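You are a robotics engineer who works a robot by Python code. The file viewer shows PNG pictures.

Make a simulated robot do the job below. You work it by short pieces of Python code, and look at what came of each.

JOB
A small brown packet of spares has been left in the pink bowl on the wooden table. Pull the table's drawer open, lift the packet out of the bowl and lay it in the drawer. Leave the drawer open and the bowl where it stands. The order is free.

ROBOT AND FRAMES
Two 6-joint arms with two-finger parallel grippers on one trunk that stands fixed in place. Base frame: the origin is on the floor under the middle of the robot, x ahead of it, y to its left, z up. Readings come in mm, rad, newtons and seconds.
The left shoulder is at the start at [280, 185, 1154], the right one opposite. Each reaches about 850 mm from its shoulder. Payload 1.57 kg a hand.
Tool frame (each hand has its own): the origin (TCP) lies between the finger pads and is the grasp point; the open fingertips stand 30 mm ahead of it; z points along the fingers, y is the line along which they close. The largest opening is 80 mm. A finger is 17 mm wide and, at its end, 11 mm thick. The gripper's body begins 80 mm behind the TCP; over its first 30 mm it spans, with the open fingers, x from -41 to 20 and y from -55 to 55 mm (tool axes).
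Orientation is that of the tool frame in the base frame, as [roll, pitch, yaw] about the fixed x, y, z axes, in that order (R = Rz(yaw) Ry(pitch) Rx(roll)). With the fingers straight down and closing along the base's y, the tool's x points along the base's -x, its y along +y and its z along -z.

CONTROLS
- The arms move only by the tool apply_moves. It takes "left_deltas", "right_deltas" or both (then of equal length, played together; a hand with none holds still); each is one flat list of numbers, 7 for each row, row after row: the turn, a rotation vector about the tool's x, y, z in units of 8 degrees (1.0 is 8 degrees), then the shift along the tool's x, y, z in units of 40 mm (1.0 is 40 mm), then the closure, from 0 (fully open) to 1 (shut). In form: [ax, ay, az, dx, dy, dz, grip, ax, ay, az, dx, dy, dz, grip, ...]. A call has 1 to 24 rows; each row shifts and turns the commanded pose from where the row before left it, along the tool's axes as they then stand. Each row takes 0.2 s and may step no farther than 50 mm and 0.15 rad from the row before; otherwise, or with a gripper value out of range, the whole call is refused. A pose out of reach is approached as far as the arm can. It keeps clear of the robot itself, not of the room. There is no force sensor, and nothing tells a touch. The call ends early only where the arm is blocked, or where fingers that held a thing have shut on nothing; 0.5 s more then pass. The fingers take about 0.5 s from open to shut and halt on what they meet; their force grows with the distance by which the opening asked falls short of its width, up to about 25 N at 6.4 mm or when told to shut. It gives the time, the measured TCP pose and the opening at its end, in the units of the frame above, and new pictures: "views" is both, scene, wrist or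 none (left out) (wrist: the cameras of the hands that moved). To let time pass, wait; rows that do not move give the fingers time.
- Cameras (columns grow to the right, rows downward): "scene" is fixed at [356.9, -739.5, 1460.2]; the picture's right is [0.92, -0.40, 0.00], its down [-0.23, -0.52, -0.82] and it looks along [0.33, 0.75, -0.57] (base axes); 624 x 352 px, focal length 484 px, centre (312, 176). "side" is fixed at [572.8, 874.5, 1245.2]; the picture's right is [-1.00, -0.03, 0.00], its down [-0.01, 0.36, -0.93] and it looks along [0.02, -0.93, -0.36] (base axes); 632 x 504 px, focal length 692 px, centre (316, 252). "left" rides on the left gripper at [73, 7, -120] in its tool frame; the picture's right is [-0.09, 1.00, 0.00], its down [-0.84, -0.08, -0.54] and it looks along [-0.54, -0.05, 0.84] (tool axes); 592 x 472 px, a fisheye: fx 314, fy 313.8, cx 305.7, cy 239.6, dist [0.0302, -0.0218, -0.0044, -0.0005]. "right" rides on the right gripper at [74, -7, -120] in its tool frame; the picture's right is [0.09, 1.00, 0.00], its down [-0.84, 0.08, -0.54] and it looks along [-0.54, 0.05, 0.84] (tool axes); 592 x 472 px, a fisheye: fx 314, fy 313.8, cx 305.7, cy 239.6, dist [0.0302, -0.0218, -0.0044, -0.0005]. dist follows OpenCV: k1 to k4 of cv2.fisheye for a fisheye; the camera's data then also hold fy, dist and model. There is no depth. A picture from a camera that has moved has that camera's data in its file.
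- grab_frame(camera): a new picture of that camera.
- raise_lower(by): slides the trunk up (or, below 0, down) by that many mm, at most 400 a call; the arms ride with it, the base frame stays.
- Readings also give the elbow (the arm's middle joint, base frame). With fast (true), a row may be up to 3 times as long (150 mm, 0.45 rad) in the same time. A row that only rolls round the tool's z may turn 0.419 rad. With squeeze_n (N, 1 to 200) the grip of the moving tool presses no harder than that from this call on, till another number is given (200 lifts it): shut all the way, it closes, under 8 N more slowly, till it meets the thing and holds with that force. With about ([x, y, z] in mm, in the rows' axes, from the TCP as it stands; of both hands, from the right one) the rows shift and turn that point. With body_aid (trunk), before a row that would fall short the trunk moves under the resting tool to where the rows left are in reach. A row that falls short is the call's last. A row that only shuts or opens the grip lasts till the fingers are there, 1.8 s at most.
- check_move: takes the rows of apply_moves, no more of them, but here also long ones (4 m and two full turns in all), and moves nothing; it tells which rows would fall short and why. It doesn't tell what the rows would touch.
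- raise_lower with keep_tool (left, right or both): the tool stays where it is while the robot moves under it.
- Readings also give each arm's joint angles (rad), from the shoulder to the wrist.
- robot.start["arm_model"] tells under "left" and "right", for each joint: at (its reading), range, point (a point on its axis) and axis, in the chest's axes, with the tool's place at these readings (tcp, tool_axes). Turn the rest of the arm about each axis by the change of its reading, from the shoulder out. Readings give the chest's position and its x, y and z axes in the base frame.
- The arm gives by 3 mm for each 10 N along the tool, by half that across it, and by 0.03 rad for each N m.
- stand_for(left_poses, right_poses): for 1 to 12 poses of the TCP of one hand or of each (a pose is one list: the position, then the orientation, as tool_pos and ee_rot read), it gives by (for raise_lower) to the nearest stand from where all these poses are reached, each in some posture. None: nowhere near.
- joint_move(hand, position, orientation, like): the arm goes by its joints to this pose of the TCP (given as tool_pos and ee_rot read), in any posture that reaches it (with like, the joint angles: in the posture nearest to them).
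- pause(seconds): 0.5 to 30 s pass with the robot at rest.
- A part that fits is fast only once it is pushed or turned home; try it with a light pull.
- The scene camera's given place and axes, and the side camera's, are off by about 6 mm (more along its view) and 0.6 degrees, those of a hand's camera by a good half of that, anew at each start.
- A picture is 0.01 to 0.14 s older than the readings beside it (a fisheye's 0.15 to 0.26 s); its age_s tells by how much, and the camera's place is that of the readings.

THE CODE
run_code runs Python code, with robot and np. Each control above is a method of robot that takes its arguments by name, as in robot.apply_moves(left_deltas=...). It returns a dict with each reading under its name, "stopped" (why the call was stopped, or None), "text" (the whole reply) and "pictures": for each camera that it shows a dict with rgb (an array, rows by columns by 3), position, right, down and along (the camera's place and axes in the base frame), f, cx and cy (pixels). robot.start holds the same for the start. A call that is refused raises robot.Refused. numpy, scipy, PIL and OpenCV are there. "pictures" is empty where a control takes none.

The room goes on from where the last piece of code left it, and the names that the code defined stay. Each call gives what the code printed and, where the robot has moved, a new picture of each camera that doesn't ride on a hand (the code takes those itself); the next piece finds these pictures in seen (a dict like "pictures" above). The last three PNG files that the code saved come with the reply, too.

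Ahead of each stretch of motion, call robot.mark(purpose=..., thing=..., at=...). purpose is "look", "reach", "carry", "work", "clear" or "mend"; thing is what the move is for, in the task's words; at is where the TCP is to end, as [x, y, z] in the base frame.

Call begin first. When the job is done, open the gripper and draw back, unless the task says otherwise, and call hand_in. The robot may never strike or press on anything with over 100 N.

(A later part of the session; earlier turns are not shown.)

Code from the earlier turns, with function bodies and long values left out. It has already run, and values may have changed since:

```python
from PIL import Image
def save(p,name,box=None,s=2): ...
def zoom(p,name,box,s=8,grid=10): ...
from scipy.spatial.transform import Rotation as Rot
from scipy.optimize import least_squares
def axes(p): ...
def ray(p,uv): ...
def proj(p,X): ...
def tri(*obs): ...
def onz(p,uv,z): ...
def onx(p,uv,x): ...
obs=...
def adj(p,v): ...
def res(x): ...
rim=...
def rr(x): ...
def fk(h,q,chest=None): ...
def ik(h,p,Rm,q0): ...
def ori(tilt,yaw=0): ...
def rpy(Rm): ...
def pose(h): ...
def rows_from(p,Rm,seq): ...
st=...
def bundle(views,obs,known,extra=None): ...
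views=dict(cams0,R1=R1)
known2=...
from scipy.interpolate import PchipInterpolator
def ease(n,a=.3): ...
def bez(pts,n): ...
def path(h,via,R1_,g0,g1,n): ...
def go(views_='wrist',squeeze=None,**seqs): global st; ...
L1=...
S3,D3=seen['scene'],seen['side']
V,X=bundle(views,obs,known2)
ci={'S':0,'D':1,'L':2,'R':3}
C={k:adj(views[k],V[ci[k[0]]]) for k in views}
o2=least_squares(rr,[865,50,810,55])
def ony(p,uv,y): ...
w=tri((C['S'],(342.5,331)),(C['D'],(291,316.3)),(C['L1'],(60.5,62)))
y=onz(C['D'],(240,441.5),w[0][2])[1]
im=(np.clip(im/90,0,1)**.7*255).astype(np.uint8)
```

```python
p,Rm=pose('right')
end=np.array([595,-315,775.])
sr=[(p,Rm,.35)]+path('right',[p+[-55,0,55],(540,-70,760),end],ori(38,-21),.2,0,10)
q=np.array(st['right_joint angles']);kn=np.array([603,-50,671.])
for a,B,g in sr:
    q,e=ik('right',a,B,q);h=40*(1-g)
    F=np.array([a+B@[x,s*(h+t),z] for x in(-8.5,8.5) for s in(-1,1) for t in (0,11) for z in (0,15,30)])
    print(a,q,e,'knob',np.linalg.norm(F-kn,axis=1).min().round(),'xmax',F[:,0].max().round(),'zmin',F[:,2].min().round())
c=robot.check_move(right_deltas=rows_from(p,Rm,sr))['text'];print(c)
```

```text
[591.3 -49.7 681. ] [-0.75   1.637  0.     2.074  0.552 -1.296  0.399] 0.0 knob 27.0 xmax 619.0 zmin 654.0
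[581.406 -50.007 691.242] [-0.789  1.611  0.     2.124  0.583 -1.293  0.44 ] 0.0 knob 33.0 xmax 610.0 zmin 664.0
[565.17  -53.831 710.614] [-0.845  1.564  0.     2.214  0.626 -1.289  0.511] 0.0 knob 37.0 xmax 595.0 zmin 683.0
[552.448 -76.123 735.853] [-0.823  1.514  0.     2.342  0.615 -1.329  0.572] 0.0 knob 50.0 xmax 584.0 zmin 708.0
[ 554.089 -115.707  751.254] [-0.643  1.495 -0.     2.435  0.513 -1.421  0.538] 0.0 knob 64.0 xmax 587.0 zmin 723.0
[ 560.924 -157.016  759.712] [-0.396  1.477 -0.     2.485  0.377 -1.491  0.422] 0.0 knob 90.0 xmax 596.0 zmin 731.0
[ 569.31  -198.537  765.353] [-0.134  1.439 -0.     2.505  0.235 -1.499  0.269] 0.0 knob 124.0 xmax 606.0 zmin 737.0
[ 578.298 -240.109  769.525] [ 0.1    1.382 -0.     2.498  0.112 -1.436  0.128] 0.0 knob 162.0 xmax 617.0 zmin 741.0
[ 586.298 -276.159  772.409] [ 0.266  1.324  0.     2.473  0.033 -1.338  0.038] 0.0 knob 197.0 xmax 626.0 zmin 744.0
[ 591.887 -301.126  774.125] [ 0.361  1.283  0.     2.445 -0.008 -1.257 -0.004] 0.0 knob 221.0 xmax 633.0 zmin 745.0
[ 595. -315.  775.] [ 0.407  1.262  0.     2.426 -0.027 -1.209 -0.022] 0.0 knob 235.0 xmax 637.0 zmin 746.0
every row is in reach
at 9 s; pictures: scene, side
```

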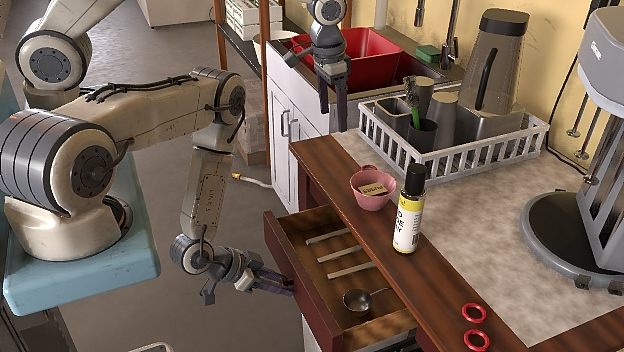

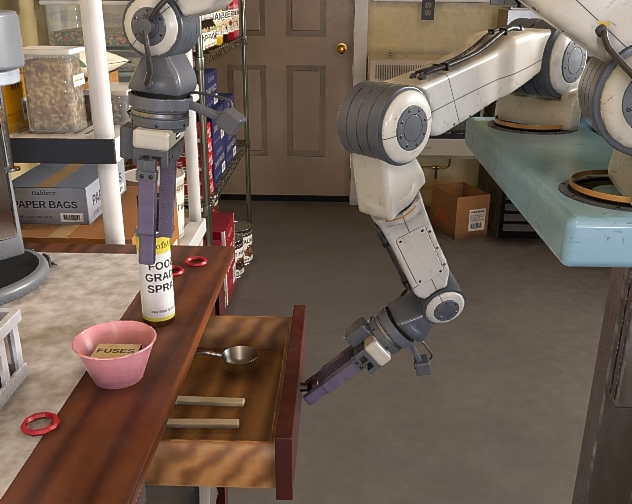

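```python
robot.mark(purpose='clear',thing="table's drawer",at=end.tolist())
go(views_=None,right=sr)
if not st['stopped']:
    Rp=ori(5)
    tip=np.array([870.5,49.2,770.]);gpk=tip-Rp[:,2]*30
    above=gpk-Rp[:,2]*45
    sl=path('left',[(855,52,930),above],Rp,0,1-50/80,8)
    robot.mark(purpose='reach',thing='packet of spares',at=gpk.tolist())
    pic=go(left=sl);L2=robot.grab_frame(camera='left')['pictures']['left']
    save(L2,'a.png')
    D4=robot.grab_frame(camera='side')['pictures']['side'];zoom(D4,'b.png',(60,250,180,400),7)
    S4=robot.grab_frame(camera='scene')['pictures']['scene'];zoom(S4,'c.png',(330,120,420,220),9)
```

```text
None
t: 11.6
left_tool_pos: [784.5, 106.2, 984.0]
left_ee_rot: [-3.14, 0.101, -3.14]
left_opening: 80.0
left_joint angles: [-0.161, 0.731, 0.0, 1.562, -0.017, 0.749, 0.173]
left_elbow: [521.2, 146.6, 1371.1]
right_tool_pos: [595.0, -315.1, 775.9]
right_ee_rot: [3.141, 0.663, 2.782]
right_opening: 79.3
right_joint angles: [0.415, 1.262, 0.0, 2.428, -0.038, -1.211, -0.03]
right_elbow: [577.1, -313.0, 1222.5]
right joints allow a turn about the tool's z of: [2.967, -2.967]
trunk travel left (down, up): [-749.0, 241.0]
chest position: [279.4, -0.2, 1153.4]
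chest axes: [[1.0, 0.0, -0.0001], [0.0, 1.0, 0.0], [0.0001, 0.0, 1.0]]
None
t: 13.9
left_tool_pos: [865.3, 48.0, 844.5]
left_ee_rot: [3.142, 0.087, -3.141]
left_opening: 49.2
left_joint angles: [-0.237, 1.285, 0.0, 0.92, -0.028, 0.852, 0.255]
left_elbow: [594.5, 107.3, 1211.6]
right_tool_pos: [595.2, -315.2, 776.0]
right_ee_rot: [3.139, 0.664, 2.779]
right_opening: 79.3
right_joint angles: [0.415, 1.262, 0.0, 2.428, -0.038, -1.211, -0.03]
right_elbow: [574.4, -312.9, 1220.1]
left joints allow a turn about the tool's z of: [3.142, -2.618]
trunk travel left (down, up): [-749.0, 241.0]
chest position: [279.4, -0.2, 1153.4]
chest axes: [[1.0, 0.0, -0.0001], [0.0, 1.0, 0.0], [0.0001, 0.0, 1.0]]
at 14 s; pictures: scene, side, a.png, b.png, c.png
```

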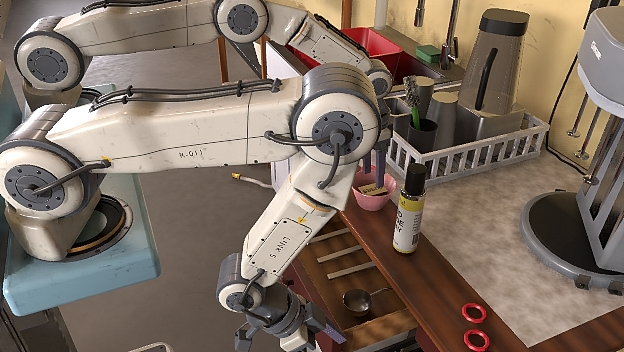

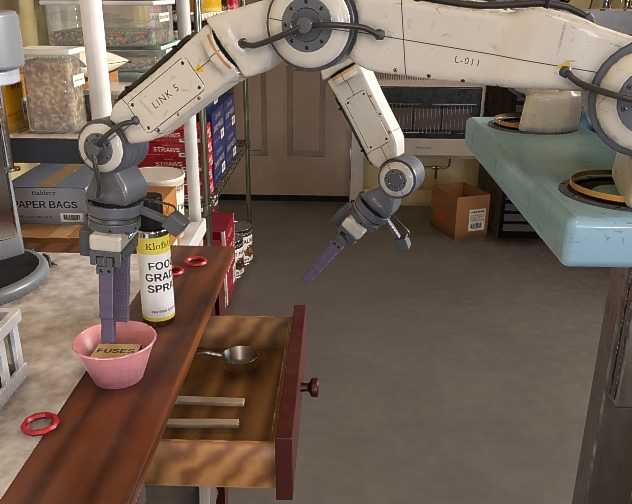

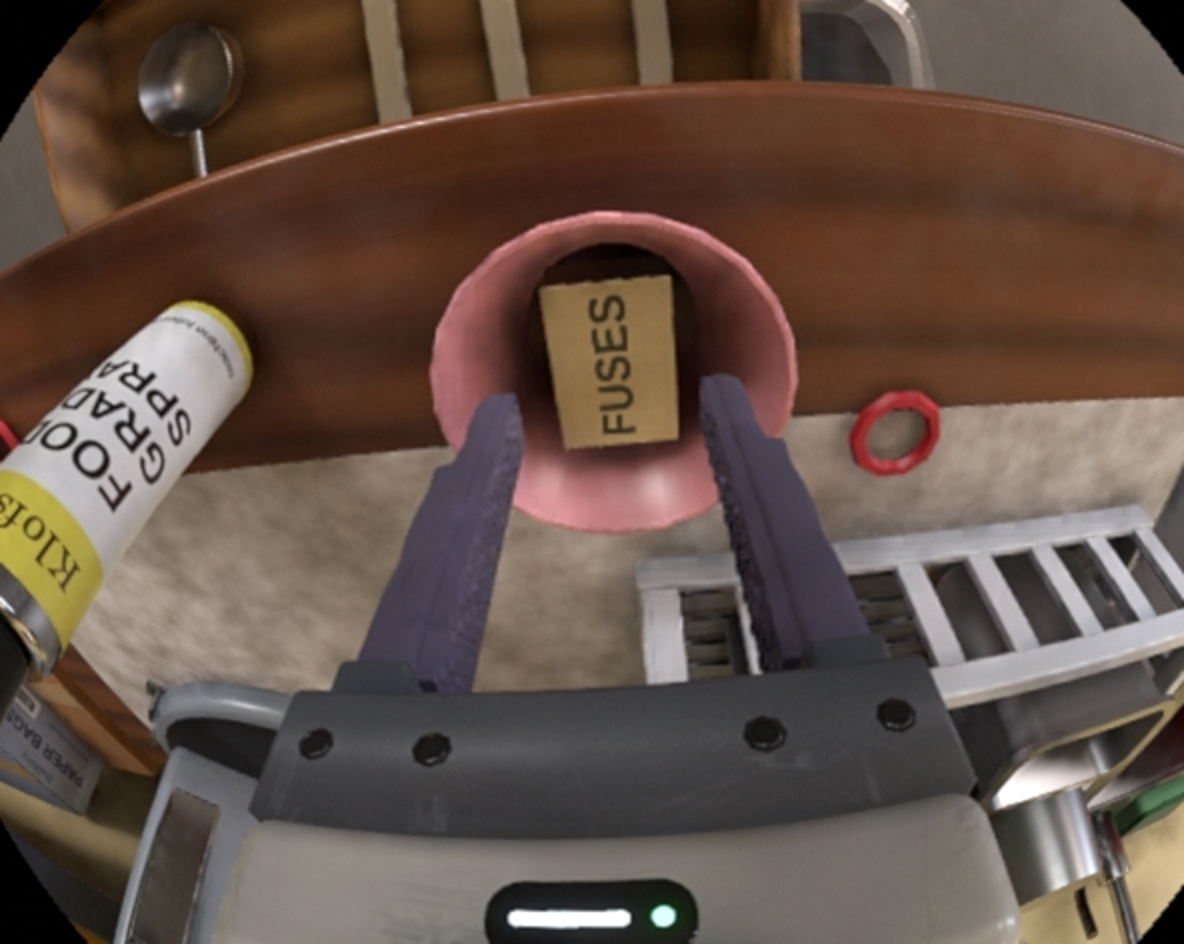

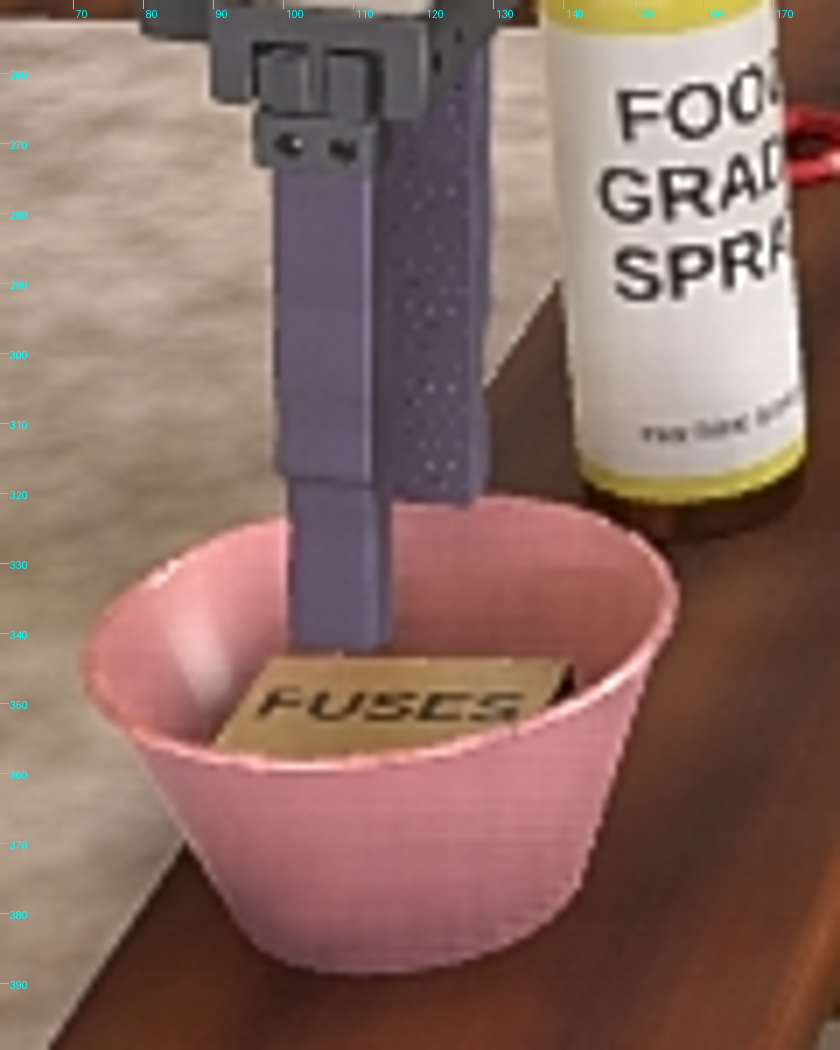

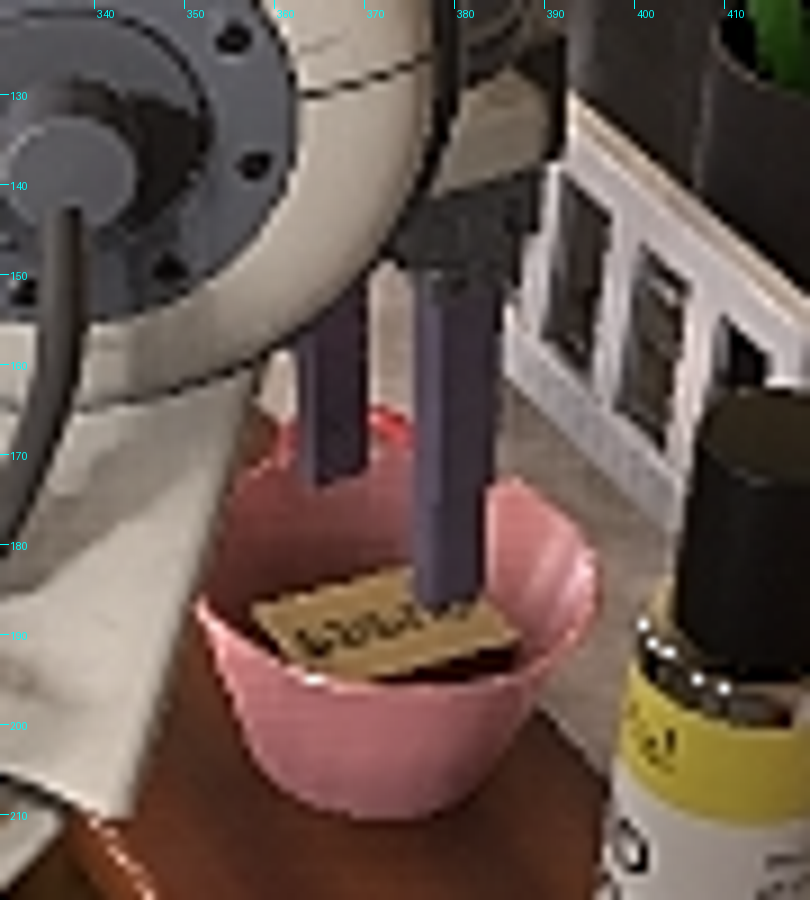

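```python
views['L2']=L2
for k,uv in {'p--':(269.3,143.5),'p-+':(335.5,137.2),'p++':(339,219.3),'p+-':(282.3,224.2),'r1':(447.3,216.3),'scoop':(93,39.5)}.items(): obs[k]['L2']=uv
obs['cap'].pop('L1',None)
p,Rm=pose('left')
known3=known2+[('S',p+Rm@[0,24.6,30],(367.3,172.8)),('S',p+Rm@[0,-33,30],(380.3,187)),('D',p+Rm@[0,-24.6,30],(121,321.5)),('D',p+Rm@[0,33,30],(107.5,342))]
for c,x,uv in known3[-4:]:print(proj(C[c],x)-uv)
V,X=bundle(views,obs,known3)
C={k:adj(views[k],V[ci[k[0]]]) for k in views}
pc=np.mean([X[k] for k in X if k[0]=='p'],0);print(pc,Rm.T@(pc-p))
rim['L2']=[(215,188),(398.5,183),(305,105),(310,266),(240,130),(375,130)]
o2=least_squares(rr,[865,50,810,55]);print('rim',o2.x,np.round(o2.fun,1))
print(proj(C['L2'],np.array([p+Rm@[8.5,s,30] for s in (-35.6,-24.6,24.6,35.6)])))
zoom(L2,'a.png',(205,95,410,275),6)
im=np.asarray(L2['rgb']).astype(float)[100:240,240:380];im=(np.clip(im/70,0,1)**.8*255).astype(np.uint8);Image.fromarray(im).resize((980,980),Image.BICUBIC).save('b.png')
```

```text
[0.43  0.146]
[-0.328 -0.849]
[-0.574 -0.339]
[-0.147 -0.953]
[[-0.005  0.007 -0.01   3.436 -6.245 -1.929]
 [ 0.003 -0.003 -0.008 -1.426 -1.079  1.23 ]
 [ 0.007  0.     0.002  0.665  1.191 -8.197]
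 [-0.001  0.004 -0.003 -2.232  2.075  1.787]] 36.499461588997534
knob [791.347 -50.23  671.8  ]
p-+ [839.828  69.225 784.676]
p++ [900.106  69.23  783.801]
p+- [900.834  29.026 783.273]
p-- [840.405  29.07  783.542]
r1 [930.074 169.42  747.765]
r2 [ 880.183 -321.73   748.602]
r3 [ 845.265 -371.89   748.559]
cap [ 854.955 -120.926  953.138]
mat- [ 921.315 -417.213  743.612]
mat+ [919.496 384.607 743.677]
gap- [ 816.375 -249.959  622.423]
gap+ [815.501 145.754 623.186]
st1 [713.154 -46.891 647.371]
st2 [713.465   8.682 646.607]
st3 [713.193  78.059 646.099]
scoop [ 732.775 -150.239  668.305]
f-o [ 626.878 -247.122  718.521]
f-i [ 646.807 -247.367  718.168]
f+o [625.414 145.798 718.714]
[870.293  49.138 783.823] [ 0.297  1.16  60.881]
rim [869.655  49.732 802.677  54.789] [-0.8  0.5  0.9 -2.7 -2.5 -1.1 -1.1 -0.9  0.4 -0.2  0.1  1.4 -1.8 -1.1
  1.6  0.6  1.1  0.  -0.7 -0.4  0.1 -1.1 -0.1 -1.6  0.8  1.1  0.7  0.6
  0.5  0.6  0.   1.   1.1  0.   0.6  0.4  1.2  0.8]
[[240.131 197.578]
 [259.272 195.615]
 [348.184 187.94 ]
 [367.956 186.556]]
at 14 s; pictures: a.png, b.png
```

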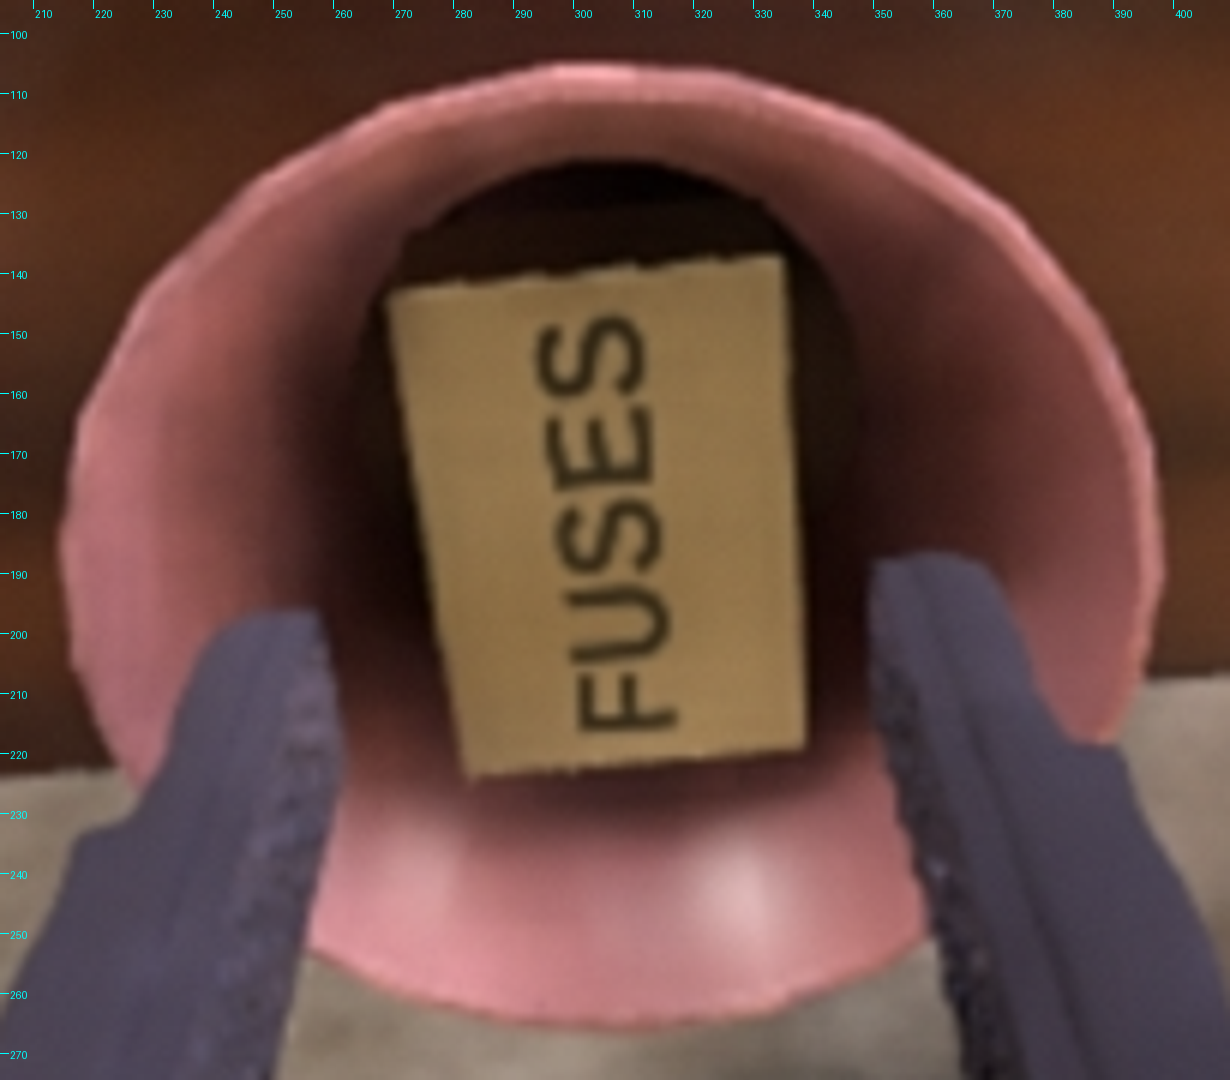

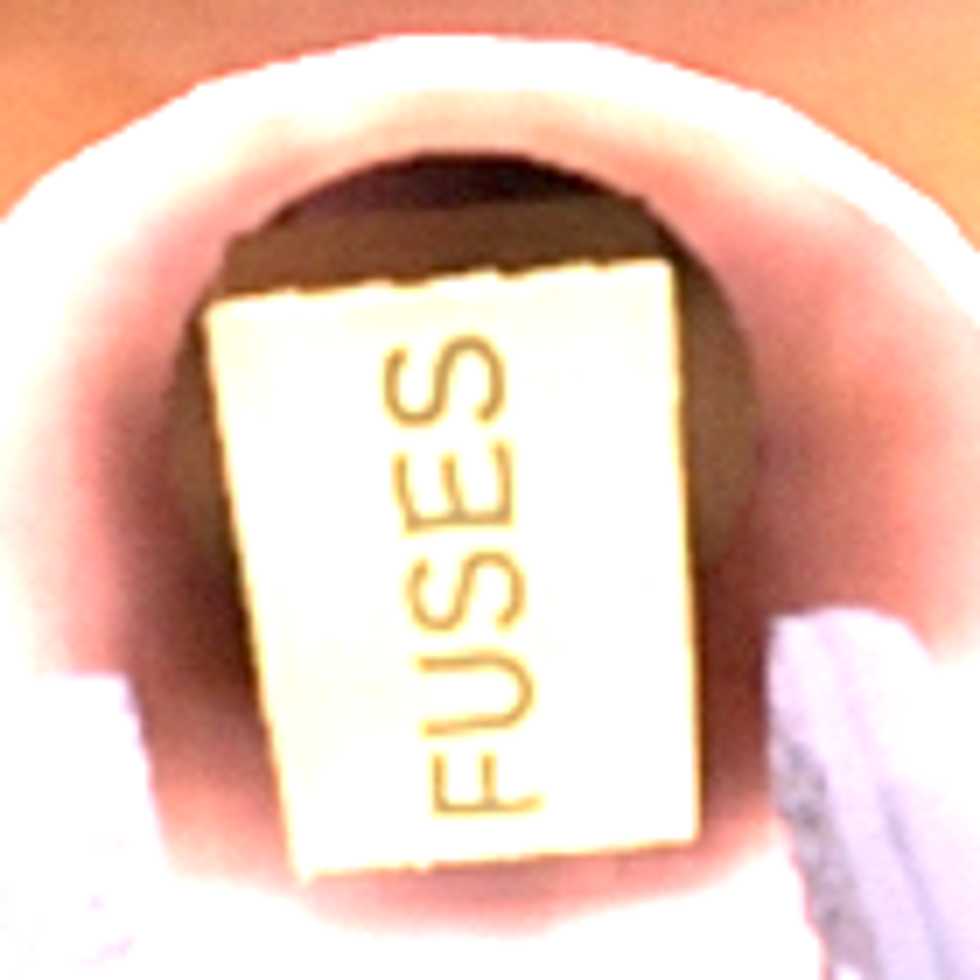

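```python
print(onx(C['L2'],(301.5,129),840.1),onx(C['L2'],(302.5,139.5),840.1))
tip=np.array([870.8,49.3,769.8]);gpk=tip-Rm[:,2]*30
g=1-50/80
sl=path('left',[gpk-Rm[:,2]*25,gpk],Rm,g,g,4)+[(gpk,Rm,g),(gpk,Rm,1)]
robot.mark(purpose='reach',thing='packet of spares',at=gpk.tolist())
pic=go(left=sl,squeeze=14);L3=robot.grab_frame(camera='left')['pictures']['left']
zoom(L3,'a.png',(170,100,440,360),4)
D4=robot.grab_frame(camera='side')['pictures']['side'];zoom(D4,'b.png',(60,250,180,400),7)
```

```text
[840.1    48.694 761.823] [840.1    49.359 783.427]
None
t: 16.3
left_tool_pos: [869.1, 50.2, 801.7]
left_ee_rot: [3.142, 0.085, -3.141]
left_opening: 39.3
left_joint angles: [-0.234, 1.407, 0.0, 0.81, -0.028, 0.84, 0.251]
left_elbow: [601.9, 106.6, 1170.8]
right_tool_pos: [595.2, -315.1, 776.0]
right_ee_rot: [3.139, 0.664, 2.779]
right_opening: 79.3
right_joint angles: [0.415, 1.262, 0.0, 2.428, -0.038, -1.211, -0.03]
right_elbow: [574.4, -312.9, 1220.1]
left joints allow a turn about the tool's z of: [3.142, -2.618]
trunk travel left (down, up): [-749.0, 241.0]
chest position: [279.4, -0.1, 1153.5]
chest axes: [[1.0, 0.0, -0.0001], [0.0, 1.0, 0.0], [0.0001, 0.0, 1.0]]
at 16 s; pictures: scene, side, a.png, b.png
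```

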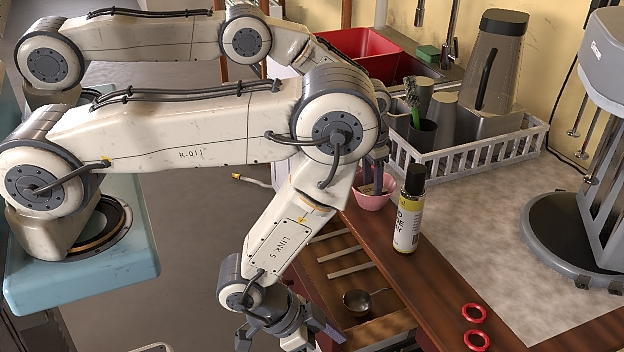

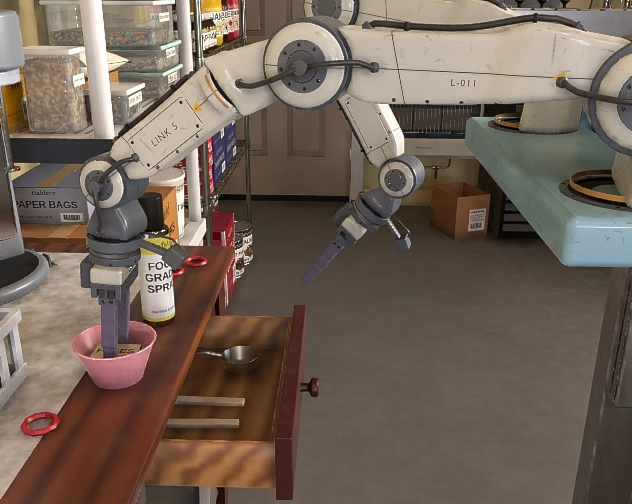

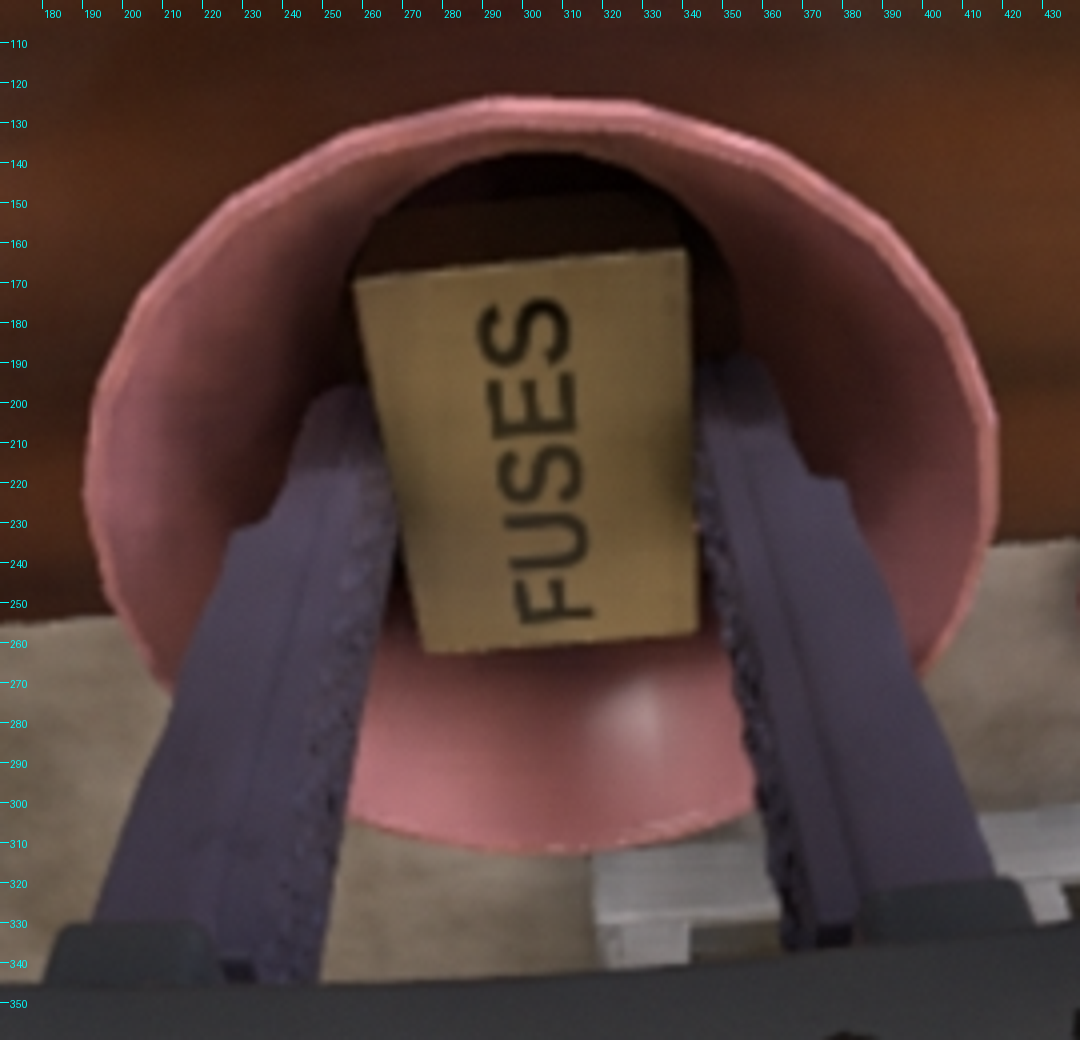

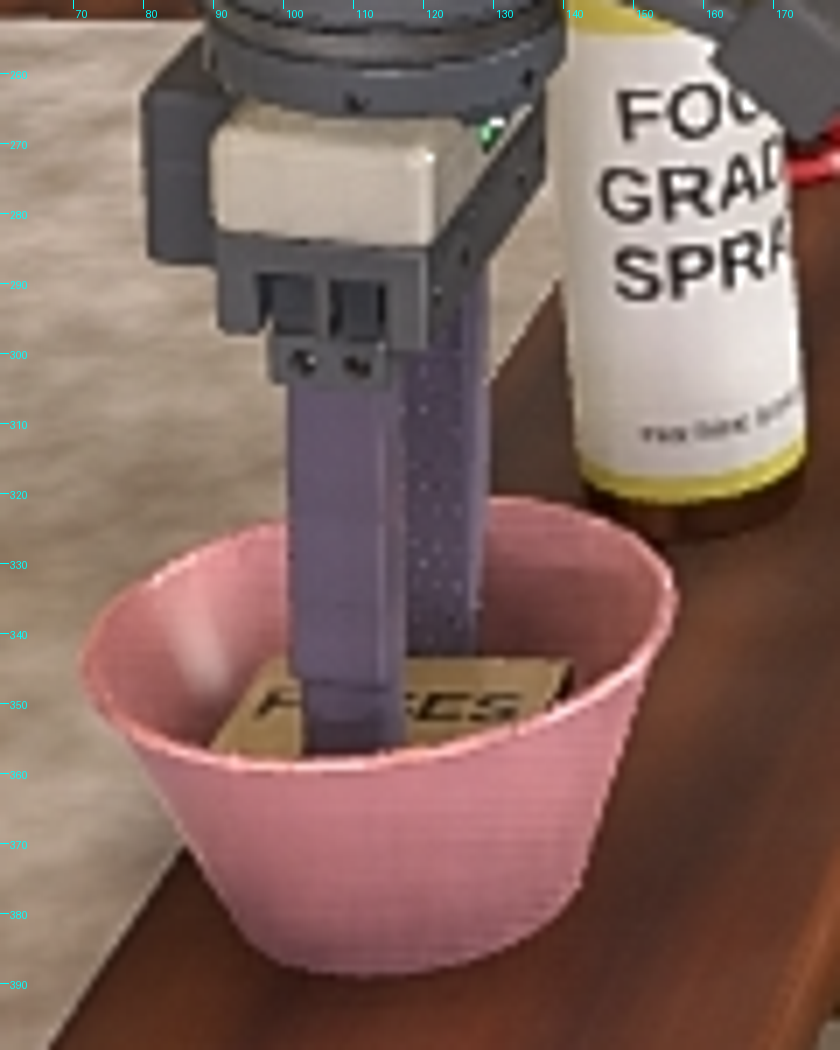

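```python
from scipy.interpolate import CubicSpline
def spline(h,via,Rm,g,n):
    pts=np.array([pose(h)[0]]+list(via),float);t=np.r_[0,np.cumsum(np.linalg.norm(np.diff(pts,axis=0),axis=1))]
    c=PchipInterpolator(t,pts)(ease(n)*t[-1]);return [(a,Rm,g) for a in c]
p,Rm=pose('left');pgr=p.copy()
sl=spline('left',[(868.5,50,842),(848,48,870),(790,30,875),(732,-22,848),(702,-74,790),(697,-86,715)],Rm,1,15)
print(np.array([s[0] for s in sl]).round())
c=robot.check_move(left_deltas=rows_from(p,Rm,sl+[(np.array([697,-86,678]),Rm,1)]))['text'];print(c)
if 'every row' in c:
    robot.mark(purpose='carry',thing='packet of spares',at=[696,-86,680])
    pic=go(left=sl);L4=robot.grab_frame(camera='left')['pictures']['left']
    save(L4,'a.png')
    D5=robot.grab_frame(camera='side')['pictures']['side'];zoom(D5,'b.png',(170,300,320,450),7)
    S5=robot.grab_frame(camera='scene')['pictures']['scene'];zoom(S5,'c.png',(290,210,400,330),8)
```

```text
[[869.  50. 812.]
 [869.  50. 828.]
 [867.  50. 848.]
 [849.  48. 870.]
 [819.  41. 874.]
 [787.  29. 875.]
 [761.  10. 868.]
 [739. -14. 854.]
 [722. -36. 837.]
 [709. -60. 814.]
 [702. -75. 788.]
 [699. -81. 764.]
 [698. -84. 742.]
 [697. -86. 726.]
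 [697. -86. 715.]]
every row is in reach
None
t: 19.9
left_tool_pos: [695.8, -87.0, 712.2]
left_ee_rot: [-3.141, 0.09, 3.141]
left_opening: 39.3
left_joint angles: [-0.602, 1.356, 0.0, 1.365, -0.152, 0.349, 0.742]
left_elbow: [549.1, 0.5, 1186.6]
right_tool_pos: [595.3, -315.1, 776.0]
right_ee_rot: [3.139, 0.664, 2.779]
right_opening: 79.3
right_joint angles: [0.415, 1.262, 0.0, 2.428, -0.037, -1.211, -0.03]
right_elbow: [574.4, -312.9, 1220.1]
left joints allow a turn about the tool's z of: [3.665, -2.269]
trunk travel left (down, up): [-749.0, 241.0]
chest position: [279.4, -0.1, 1153.5]
chest axes: [[1.0, 0.0, -0.0001], [0.0, 1.0, 0.0], [0.0001, 0.0, 1.0]]
at 20 s; pictures: scene, side, a.png, b.png, c.png
```

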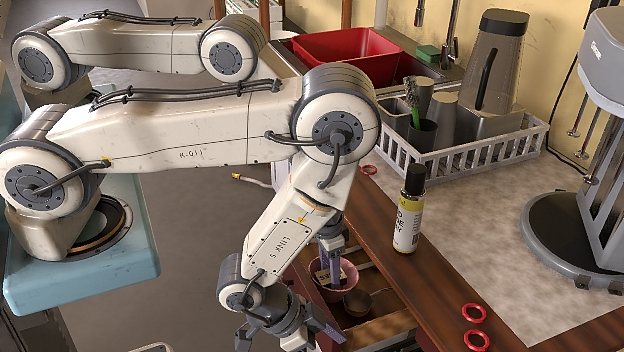

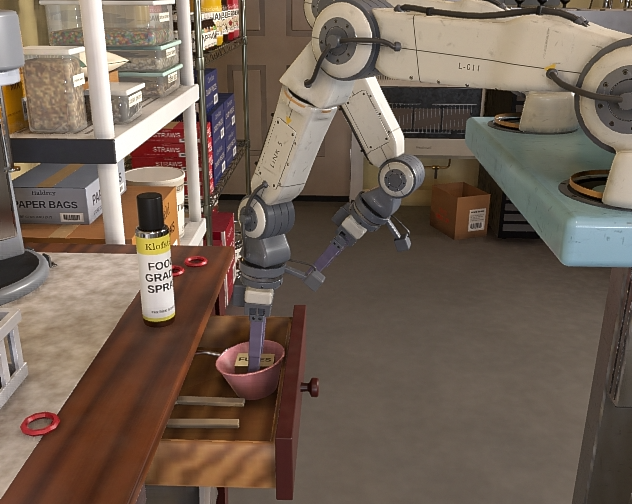

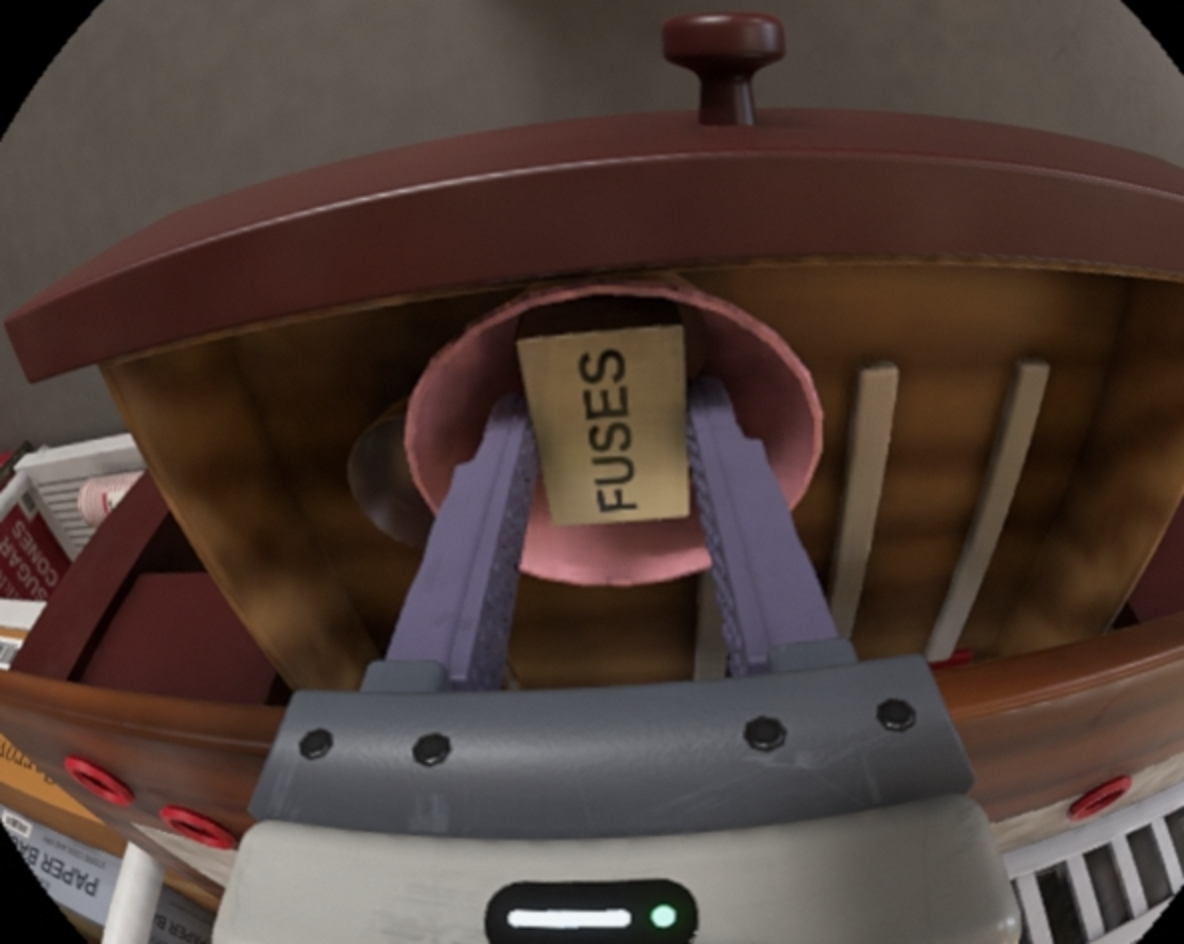

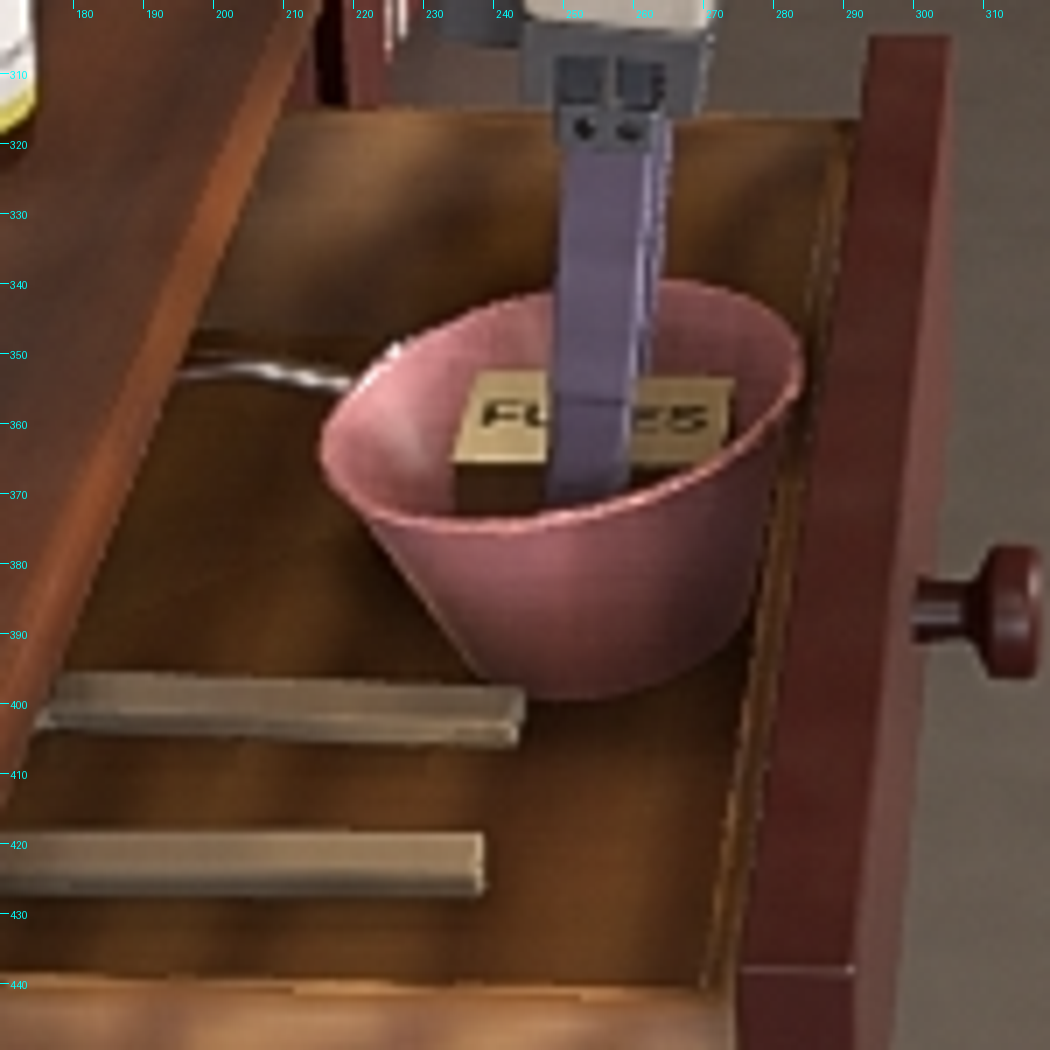

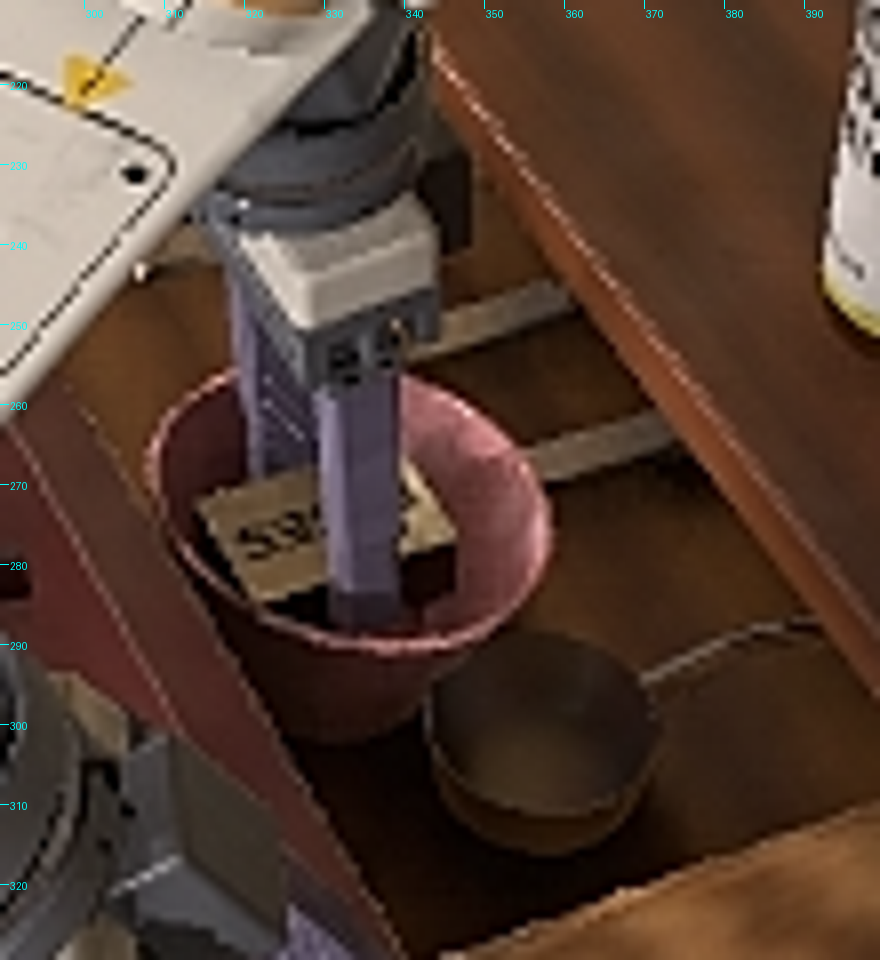

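```python
C['L4']=adj(L4,V[2]);C['L3']=adj(L3,V[2])
def gam(p,g=.6):
    q=dict(p);q['rgb']=(np.asarray(p['rgb'])/255.)**g*255;return q
zoom(gam(L4),'a.png',(165,115,435,310),5)
zoom(gam(S5),'b.png',(290,230,390,330),9)
R5=robot.grab_frame(camera='right')['pictures']['right'];save(R5,'c.png')
rim5={'S':[(307.7,268),(358.3,276),(336,291.3),(312,259.5),(347,260.5),(313,281),(322,288),(352,286.5),(355,267.5)],
'D':[(215.2,364),(284.3,351.5),(265,339.3),(238,375.8),(230,346.5),(245,341.3),(275,363.8),(222,373),(279,343),(260,371.6)],
'L4':[(202,218),(411,211),(305,292),(305,139.5),(240,160),(375,161),(395,258),(213,252),(270,288),(345,288)]}
def fitrim(rimd,x0,r=54.8):
    def f(x):
        n=Rot.from_rotvec([x[3],x[4],0]).apply([0,0,1]);out=[]
        u=np.cross(n,[0,1,0]);u/=np.linalg.norm(u);v=np.cross(n,u);t=np.linspace(0,2*np.pi,1440)[:,None]
        pts=x[:3]+r*(np.cos(t)*u+np.sin(t)*v)
        for c in rimd:
            pp=proj(C[c],pts).astype(np.float64);a=pp[:-1];d=np.diff(pp,axis=0)
            for uv in rimd[c]:
                i=np.argmin(np.linalg.norm(a+d/2-uv,axis=1));e=uv-a[i];out.append((d[i,0]*e[1]-d[i,1]*e[0])/np.linalg.norm(d[i]))
        return out
    o=least_squares(f,x0,x_scale=[1,1,1,.01,.01],diff_step=None);n=Rot.from_rotvec([o.x[3],o.x[4],0]).apply([0,0,1])
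    print('centre',o.x[:3],'n',n,'tilt',np.degrees(np.arccos(n[2])),'foot',o.x[:3]-59*n,np.round(o.fun,1));return o.x[:3],n
fitrim(rim,[870,50,803,0.01,0.01])
bc,bn=fitrim(rim5,[705,-87,700,0.01,.1])
```

```text
centre [868.987  49.626 803.089] n [0.002 0.011 1.   ] tilt 0.6441601275034152 foot [868.844  48.978 744.093] [-0.6  0.4  0.3 -0.4 -0.8 -0.2 -0.2 -0.   0.8 -0.5 -0.7  0.5 -0.9 -0.5
  1.1 -0.5  0.4  0.1 -0.1 -0.3 -0.1 -0.7 -0.2 -0.5  0.2  1.1  0.7  0.1
  0.2  0.9 -0.   0.5  0.9  0.2  0.   0.8  1.3  0.7]
centre [706.072 -85.804 702.183] n [ 0.151 -0.014  0.988] tilt 8.729166292135416 foot [697.154 -85.002 643.866] [ 0.3  0.2  1.5 -0.3 -1.2  1.   1.8  0.4 -0.6  0.2  0.2  0.8  1.2  0.8
  0.7 -0.1  1.2  0.6  0.6  0.5  0.9 -0.9  1.3 -0.9 -1.4  1.2  0.5 -0.4
  0.8]
at 20 s; pictures: a.png, b.png, c.png
```

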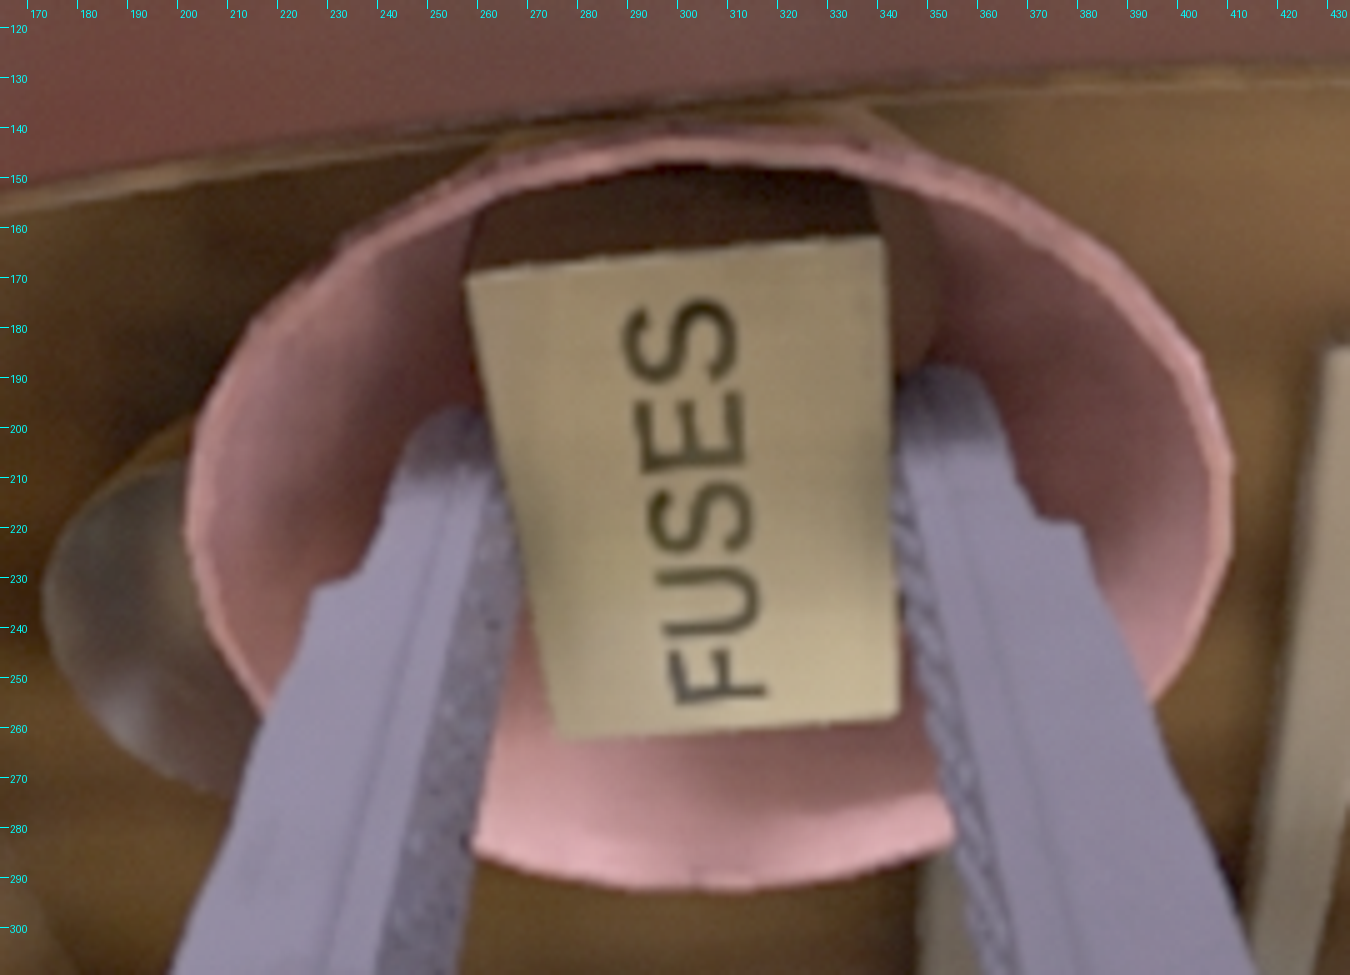

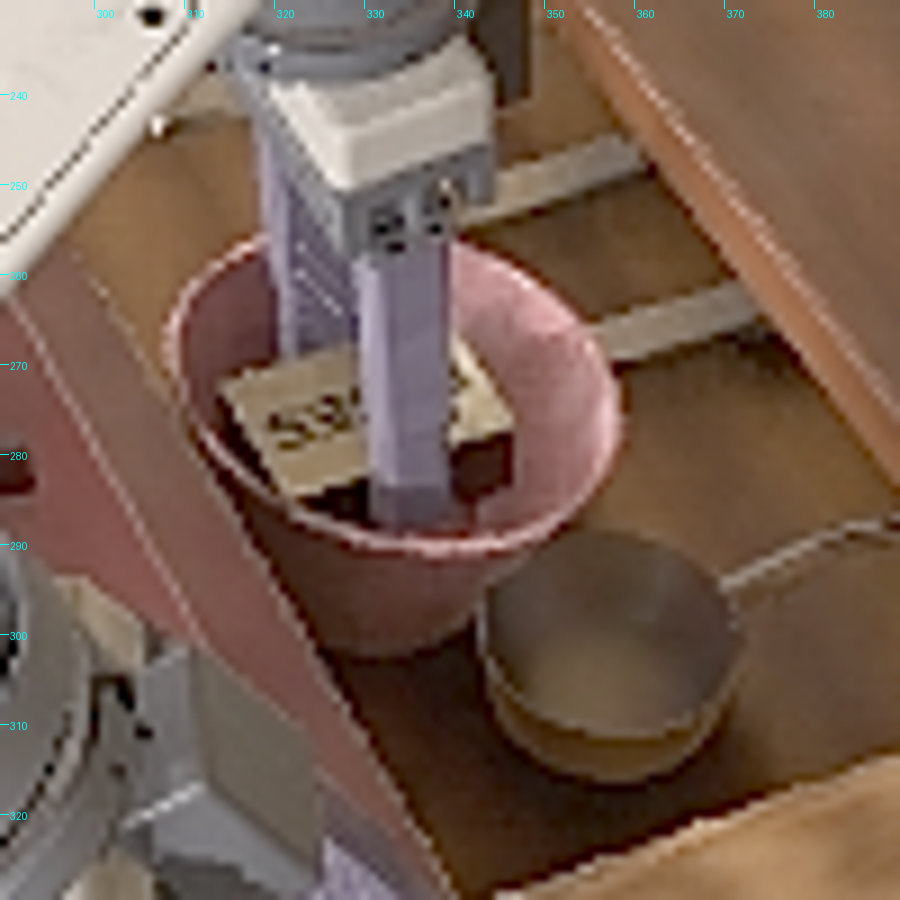

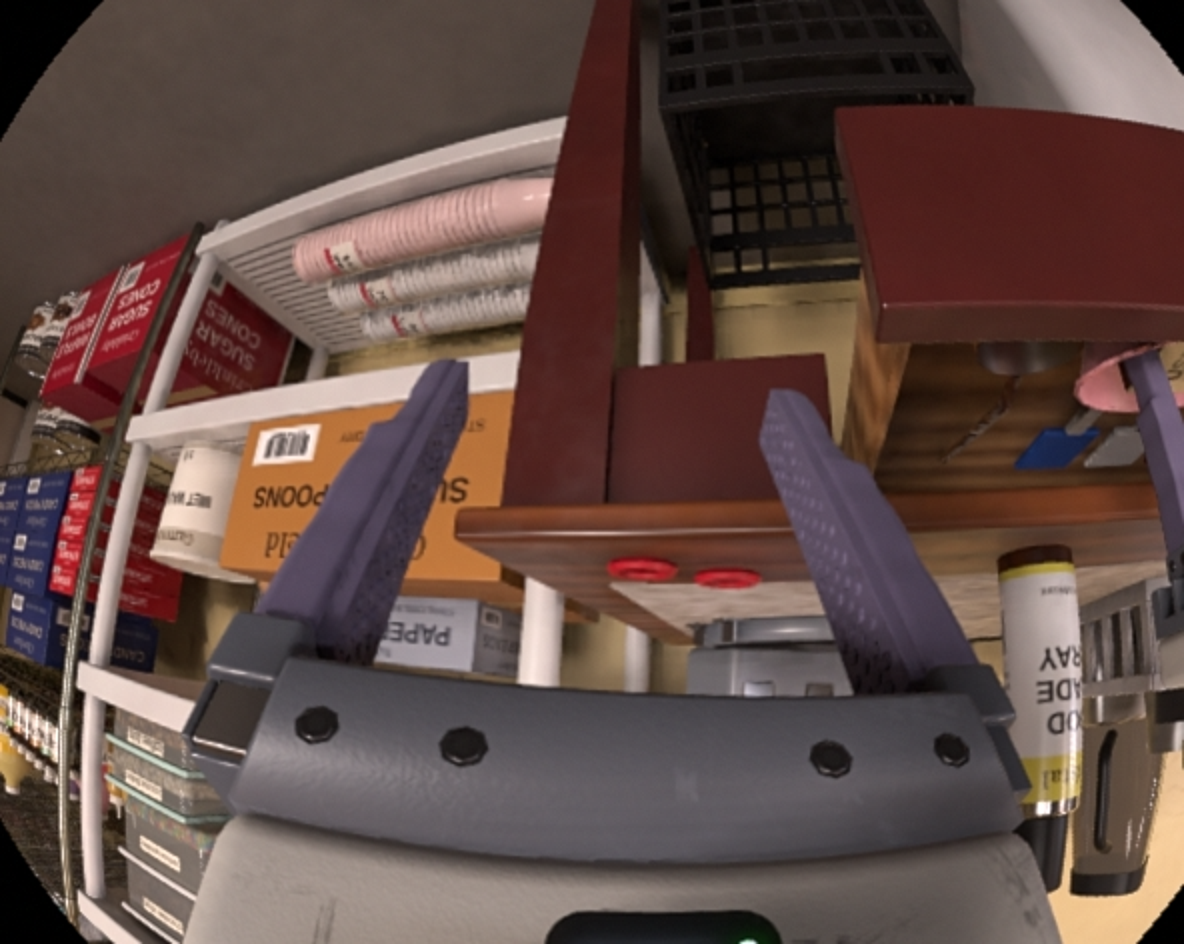

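```python
p,Rm=pose('left')
sl=spline('left',[p+[5,1,18],p+[9,2,52]],Rm,1,5)
robot.mark(purpose='mend',thing='packet of spares',at=sl[-1][0].tolist())
pic=go(left=sl);L5=robot.grab_frame(camera='left')['pictures']['left']
save(L5,'a.png')
D6=robot.grab_frame(camera='side')['pictures']['side'];zoom(D6,'b.png',(170,300,320,450),7)
S6=robot.grab_frame(camera='scene')['pictures']['scene'];zoom(gam(S6),'c.png',(290,230,390,330),9)
```

```text
None
t: 21.4
left_tool_pos: [704.5, -84.8, 765.3]
left_ee_rot: [-3.141, 0.088, -3.14]
left_opening: 39.3
left_joint angles: [-0.588, 1.225, 0.0, 1.438, -0.124, 0.408, 0.702]
left_elbow: [547.1, 5.2, 1231.8]
right_tool_pos: [595.2, -315.1, 776.0]
right_ee_rot: [3.139, 0.664, 2.779]
right_opening: 79.3
right_joint angles: [0.415, 1.262, 0.0, 2.428, -0.037, -1.211, -0.03]
right_elbow: [574.4, -312.9, 1220.1]
left joints allow a turn about the tool's z of: [3.665, -2.269]
trunk travel left (down, up): [-749.0, 241.0]
chest position: [279.4, -0.2, 1153.4]
chest axes: [[1.0, 0.0, -0.0001], [0.0, 1.0, 0.0001], [0.0001, -0.0001, 1.0]]
at 21 s; pictures: scene, side, a.png, b.png, c.png
```

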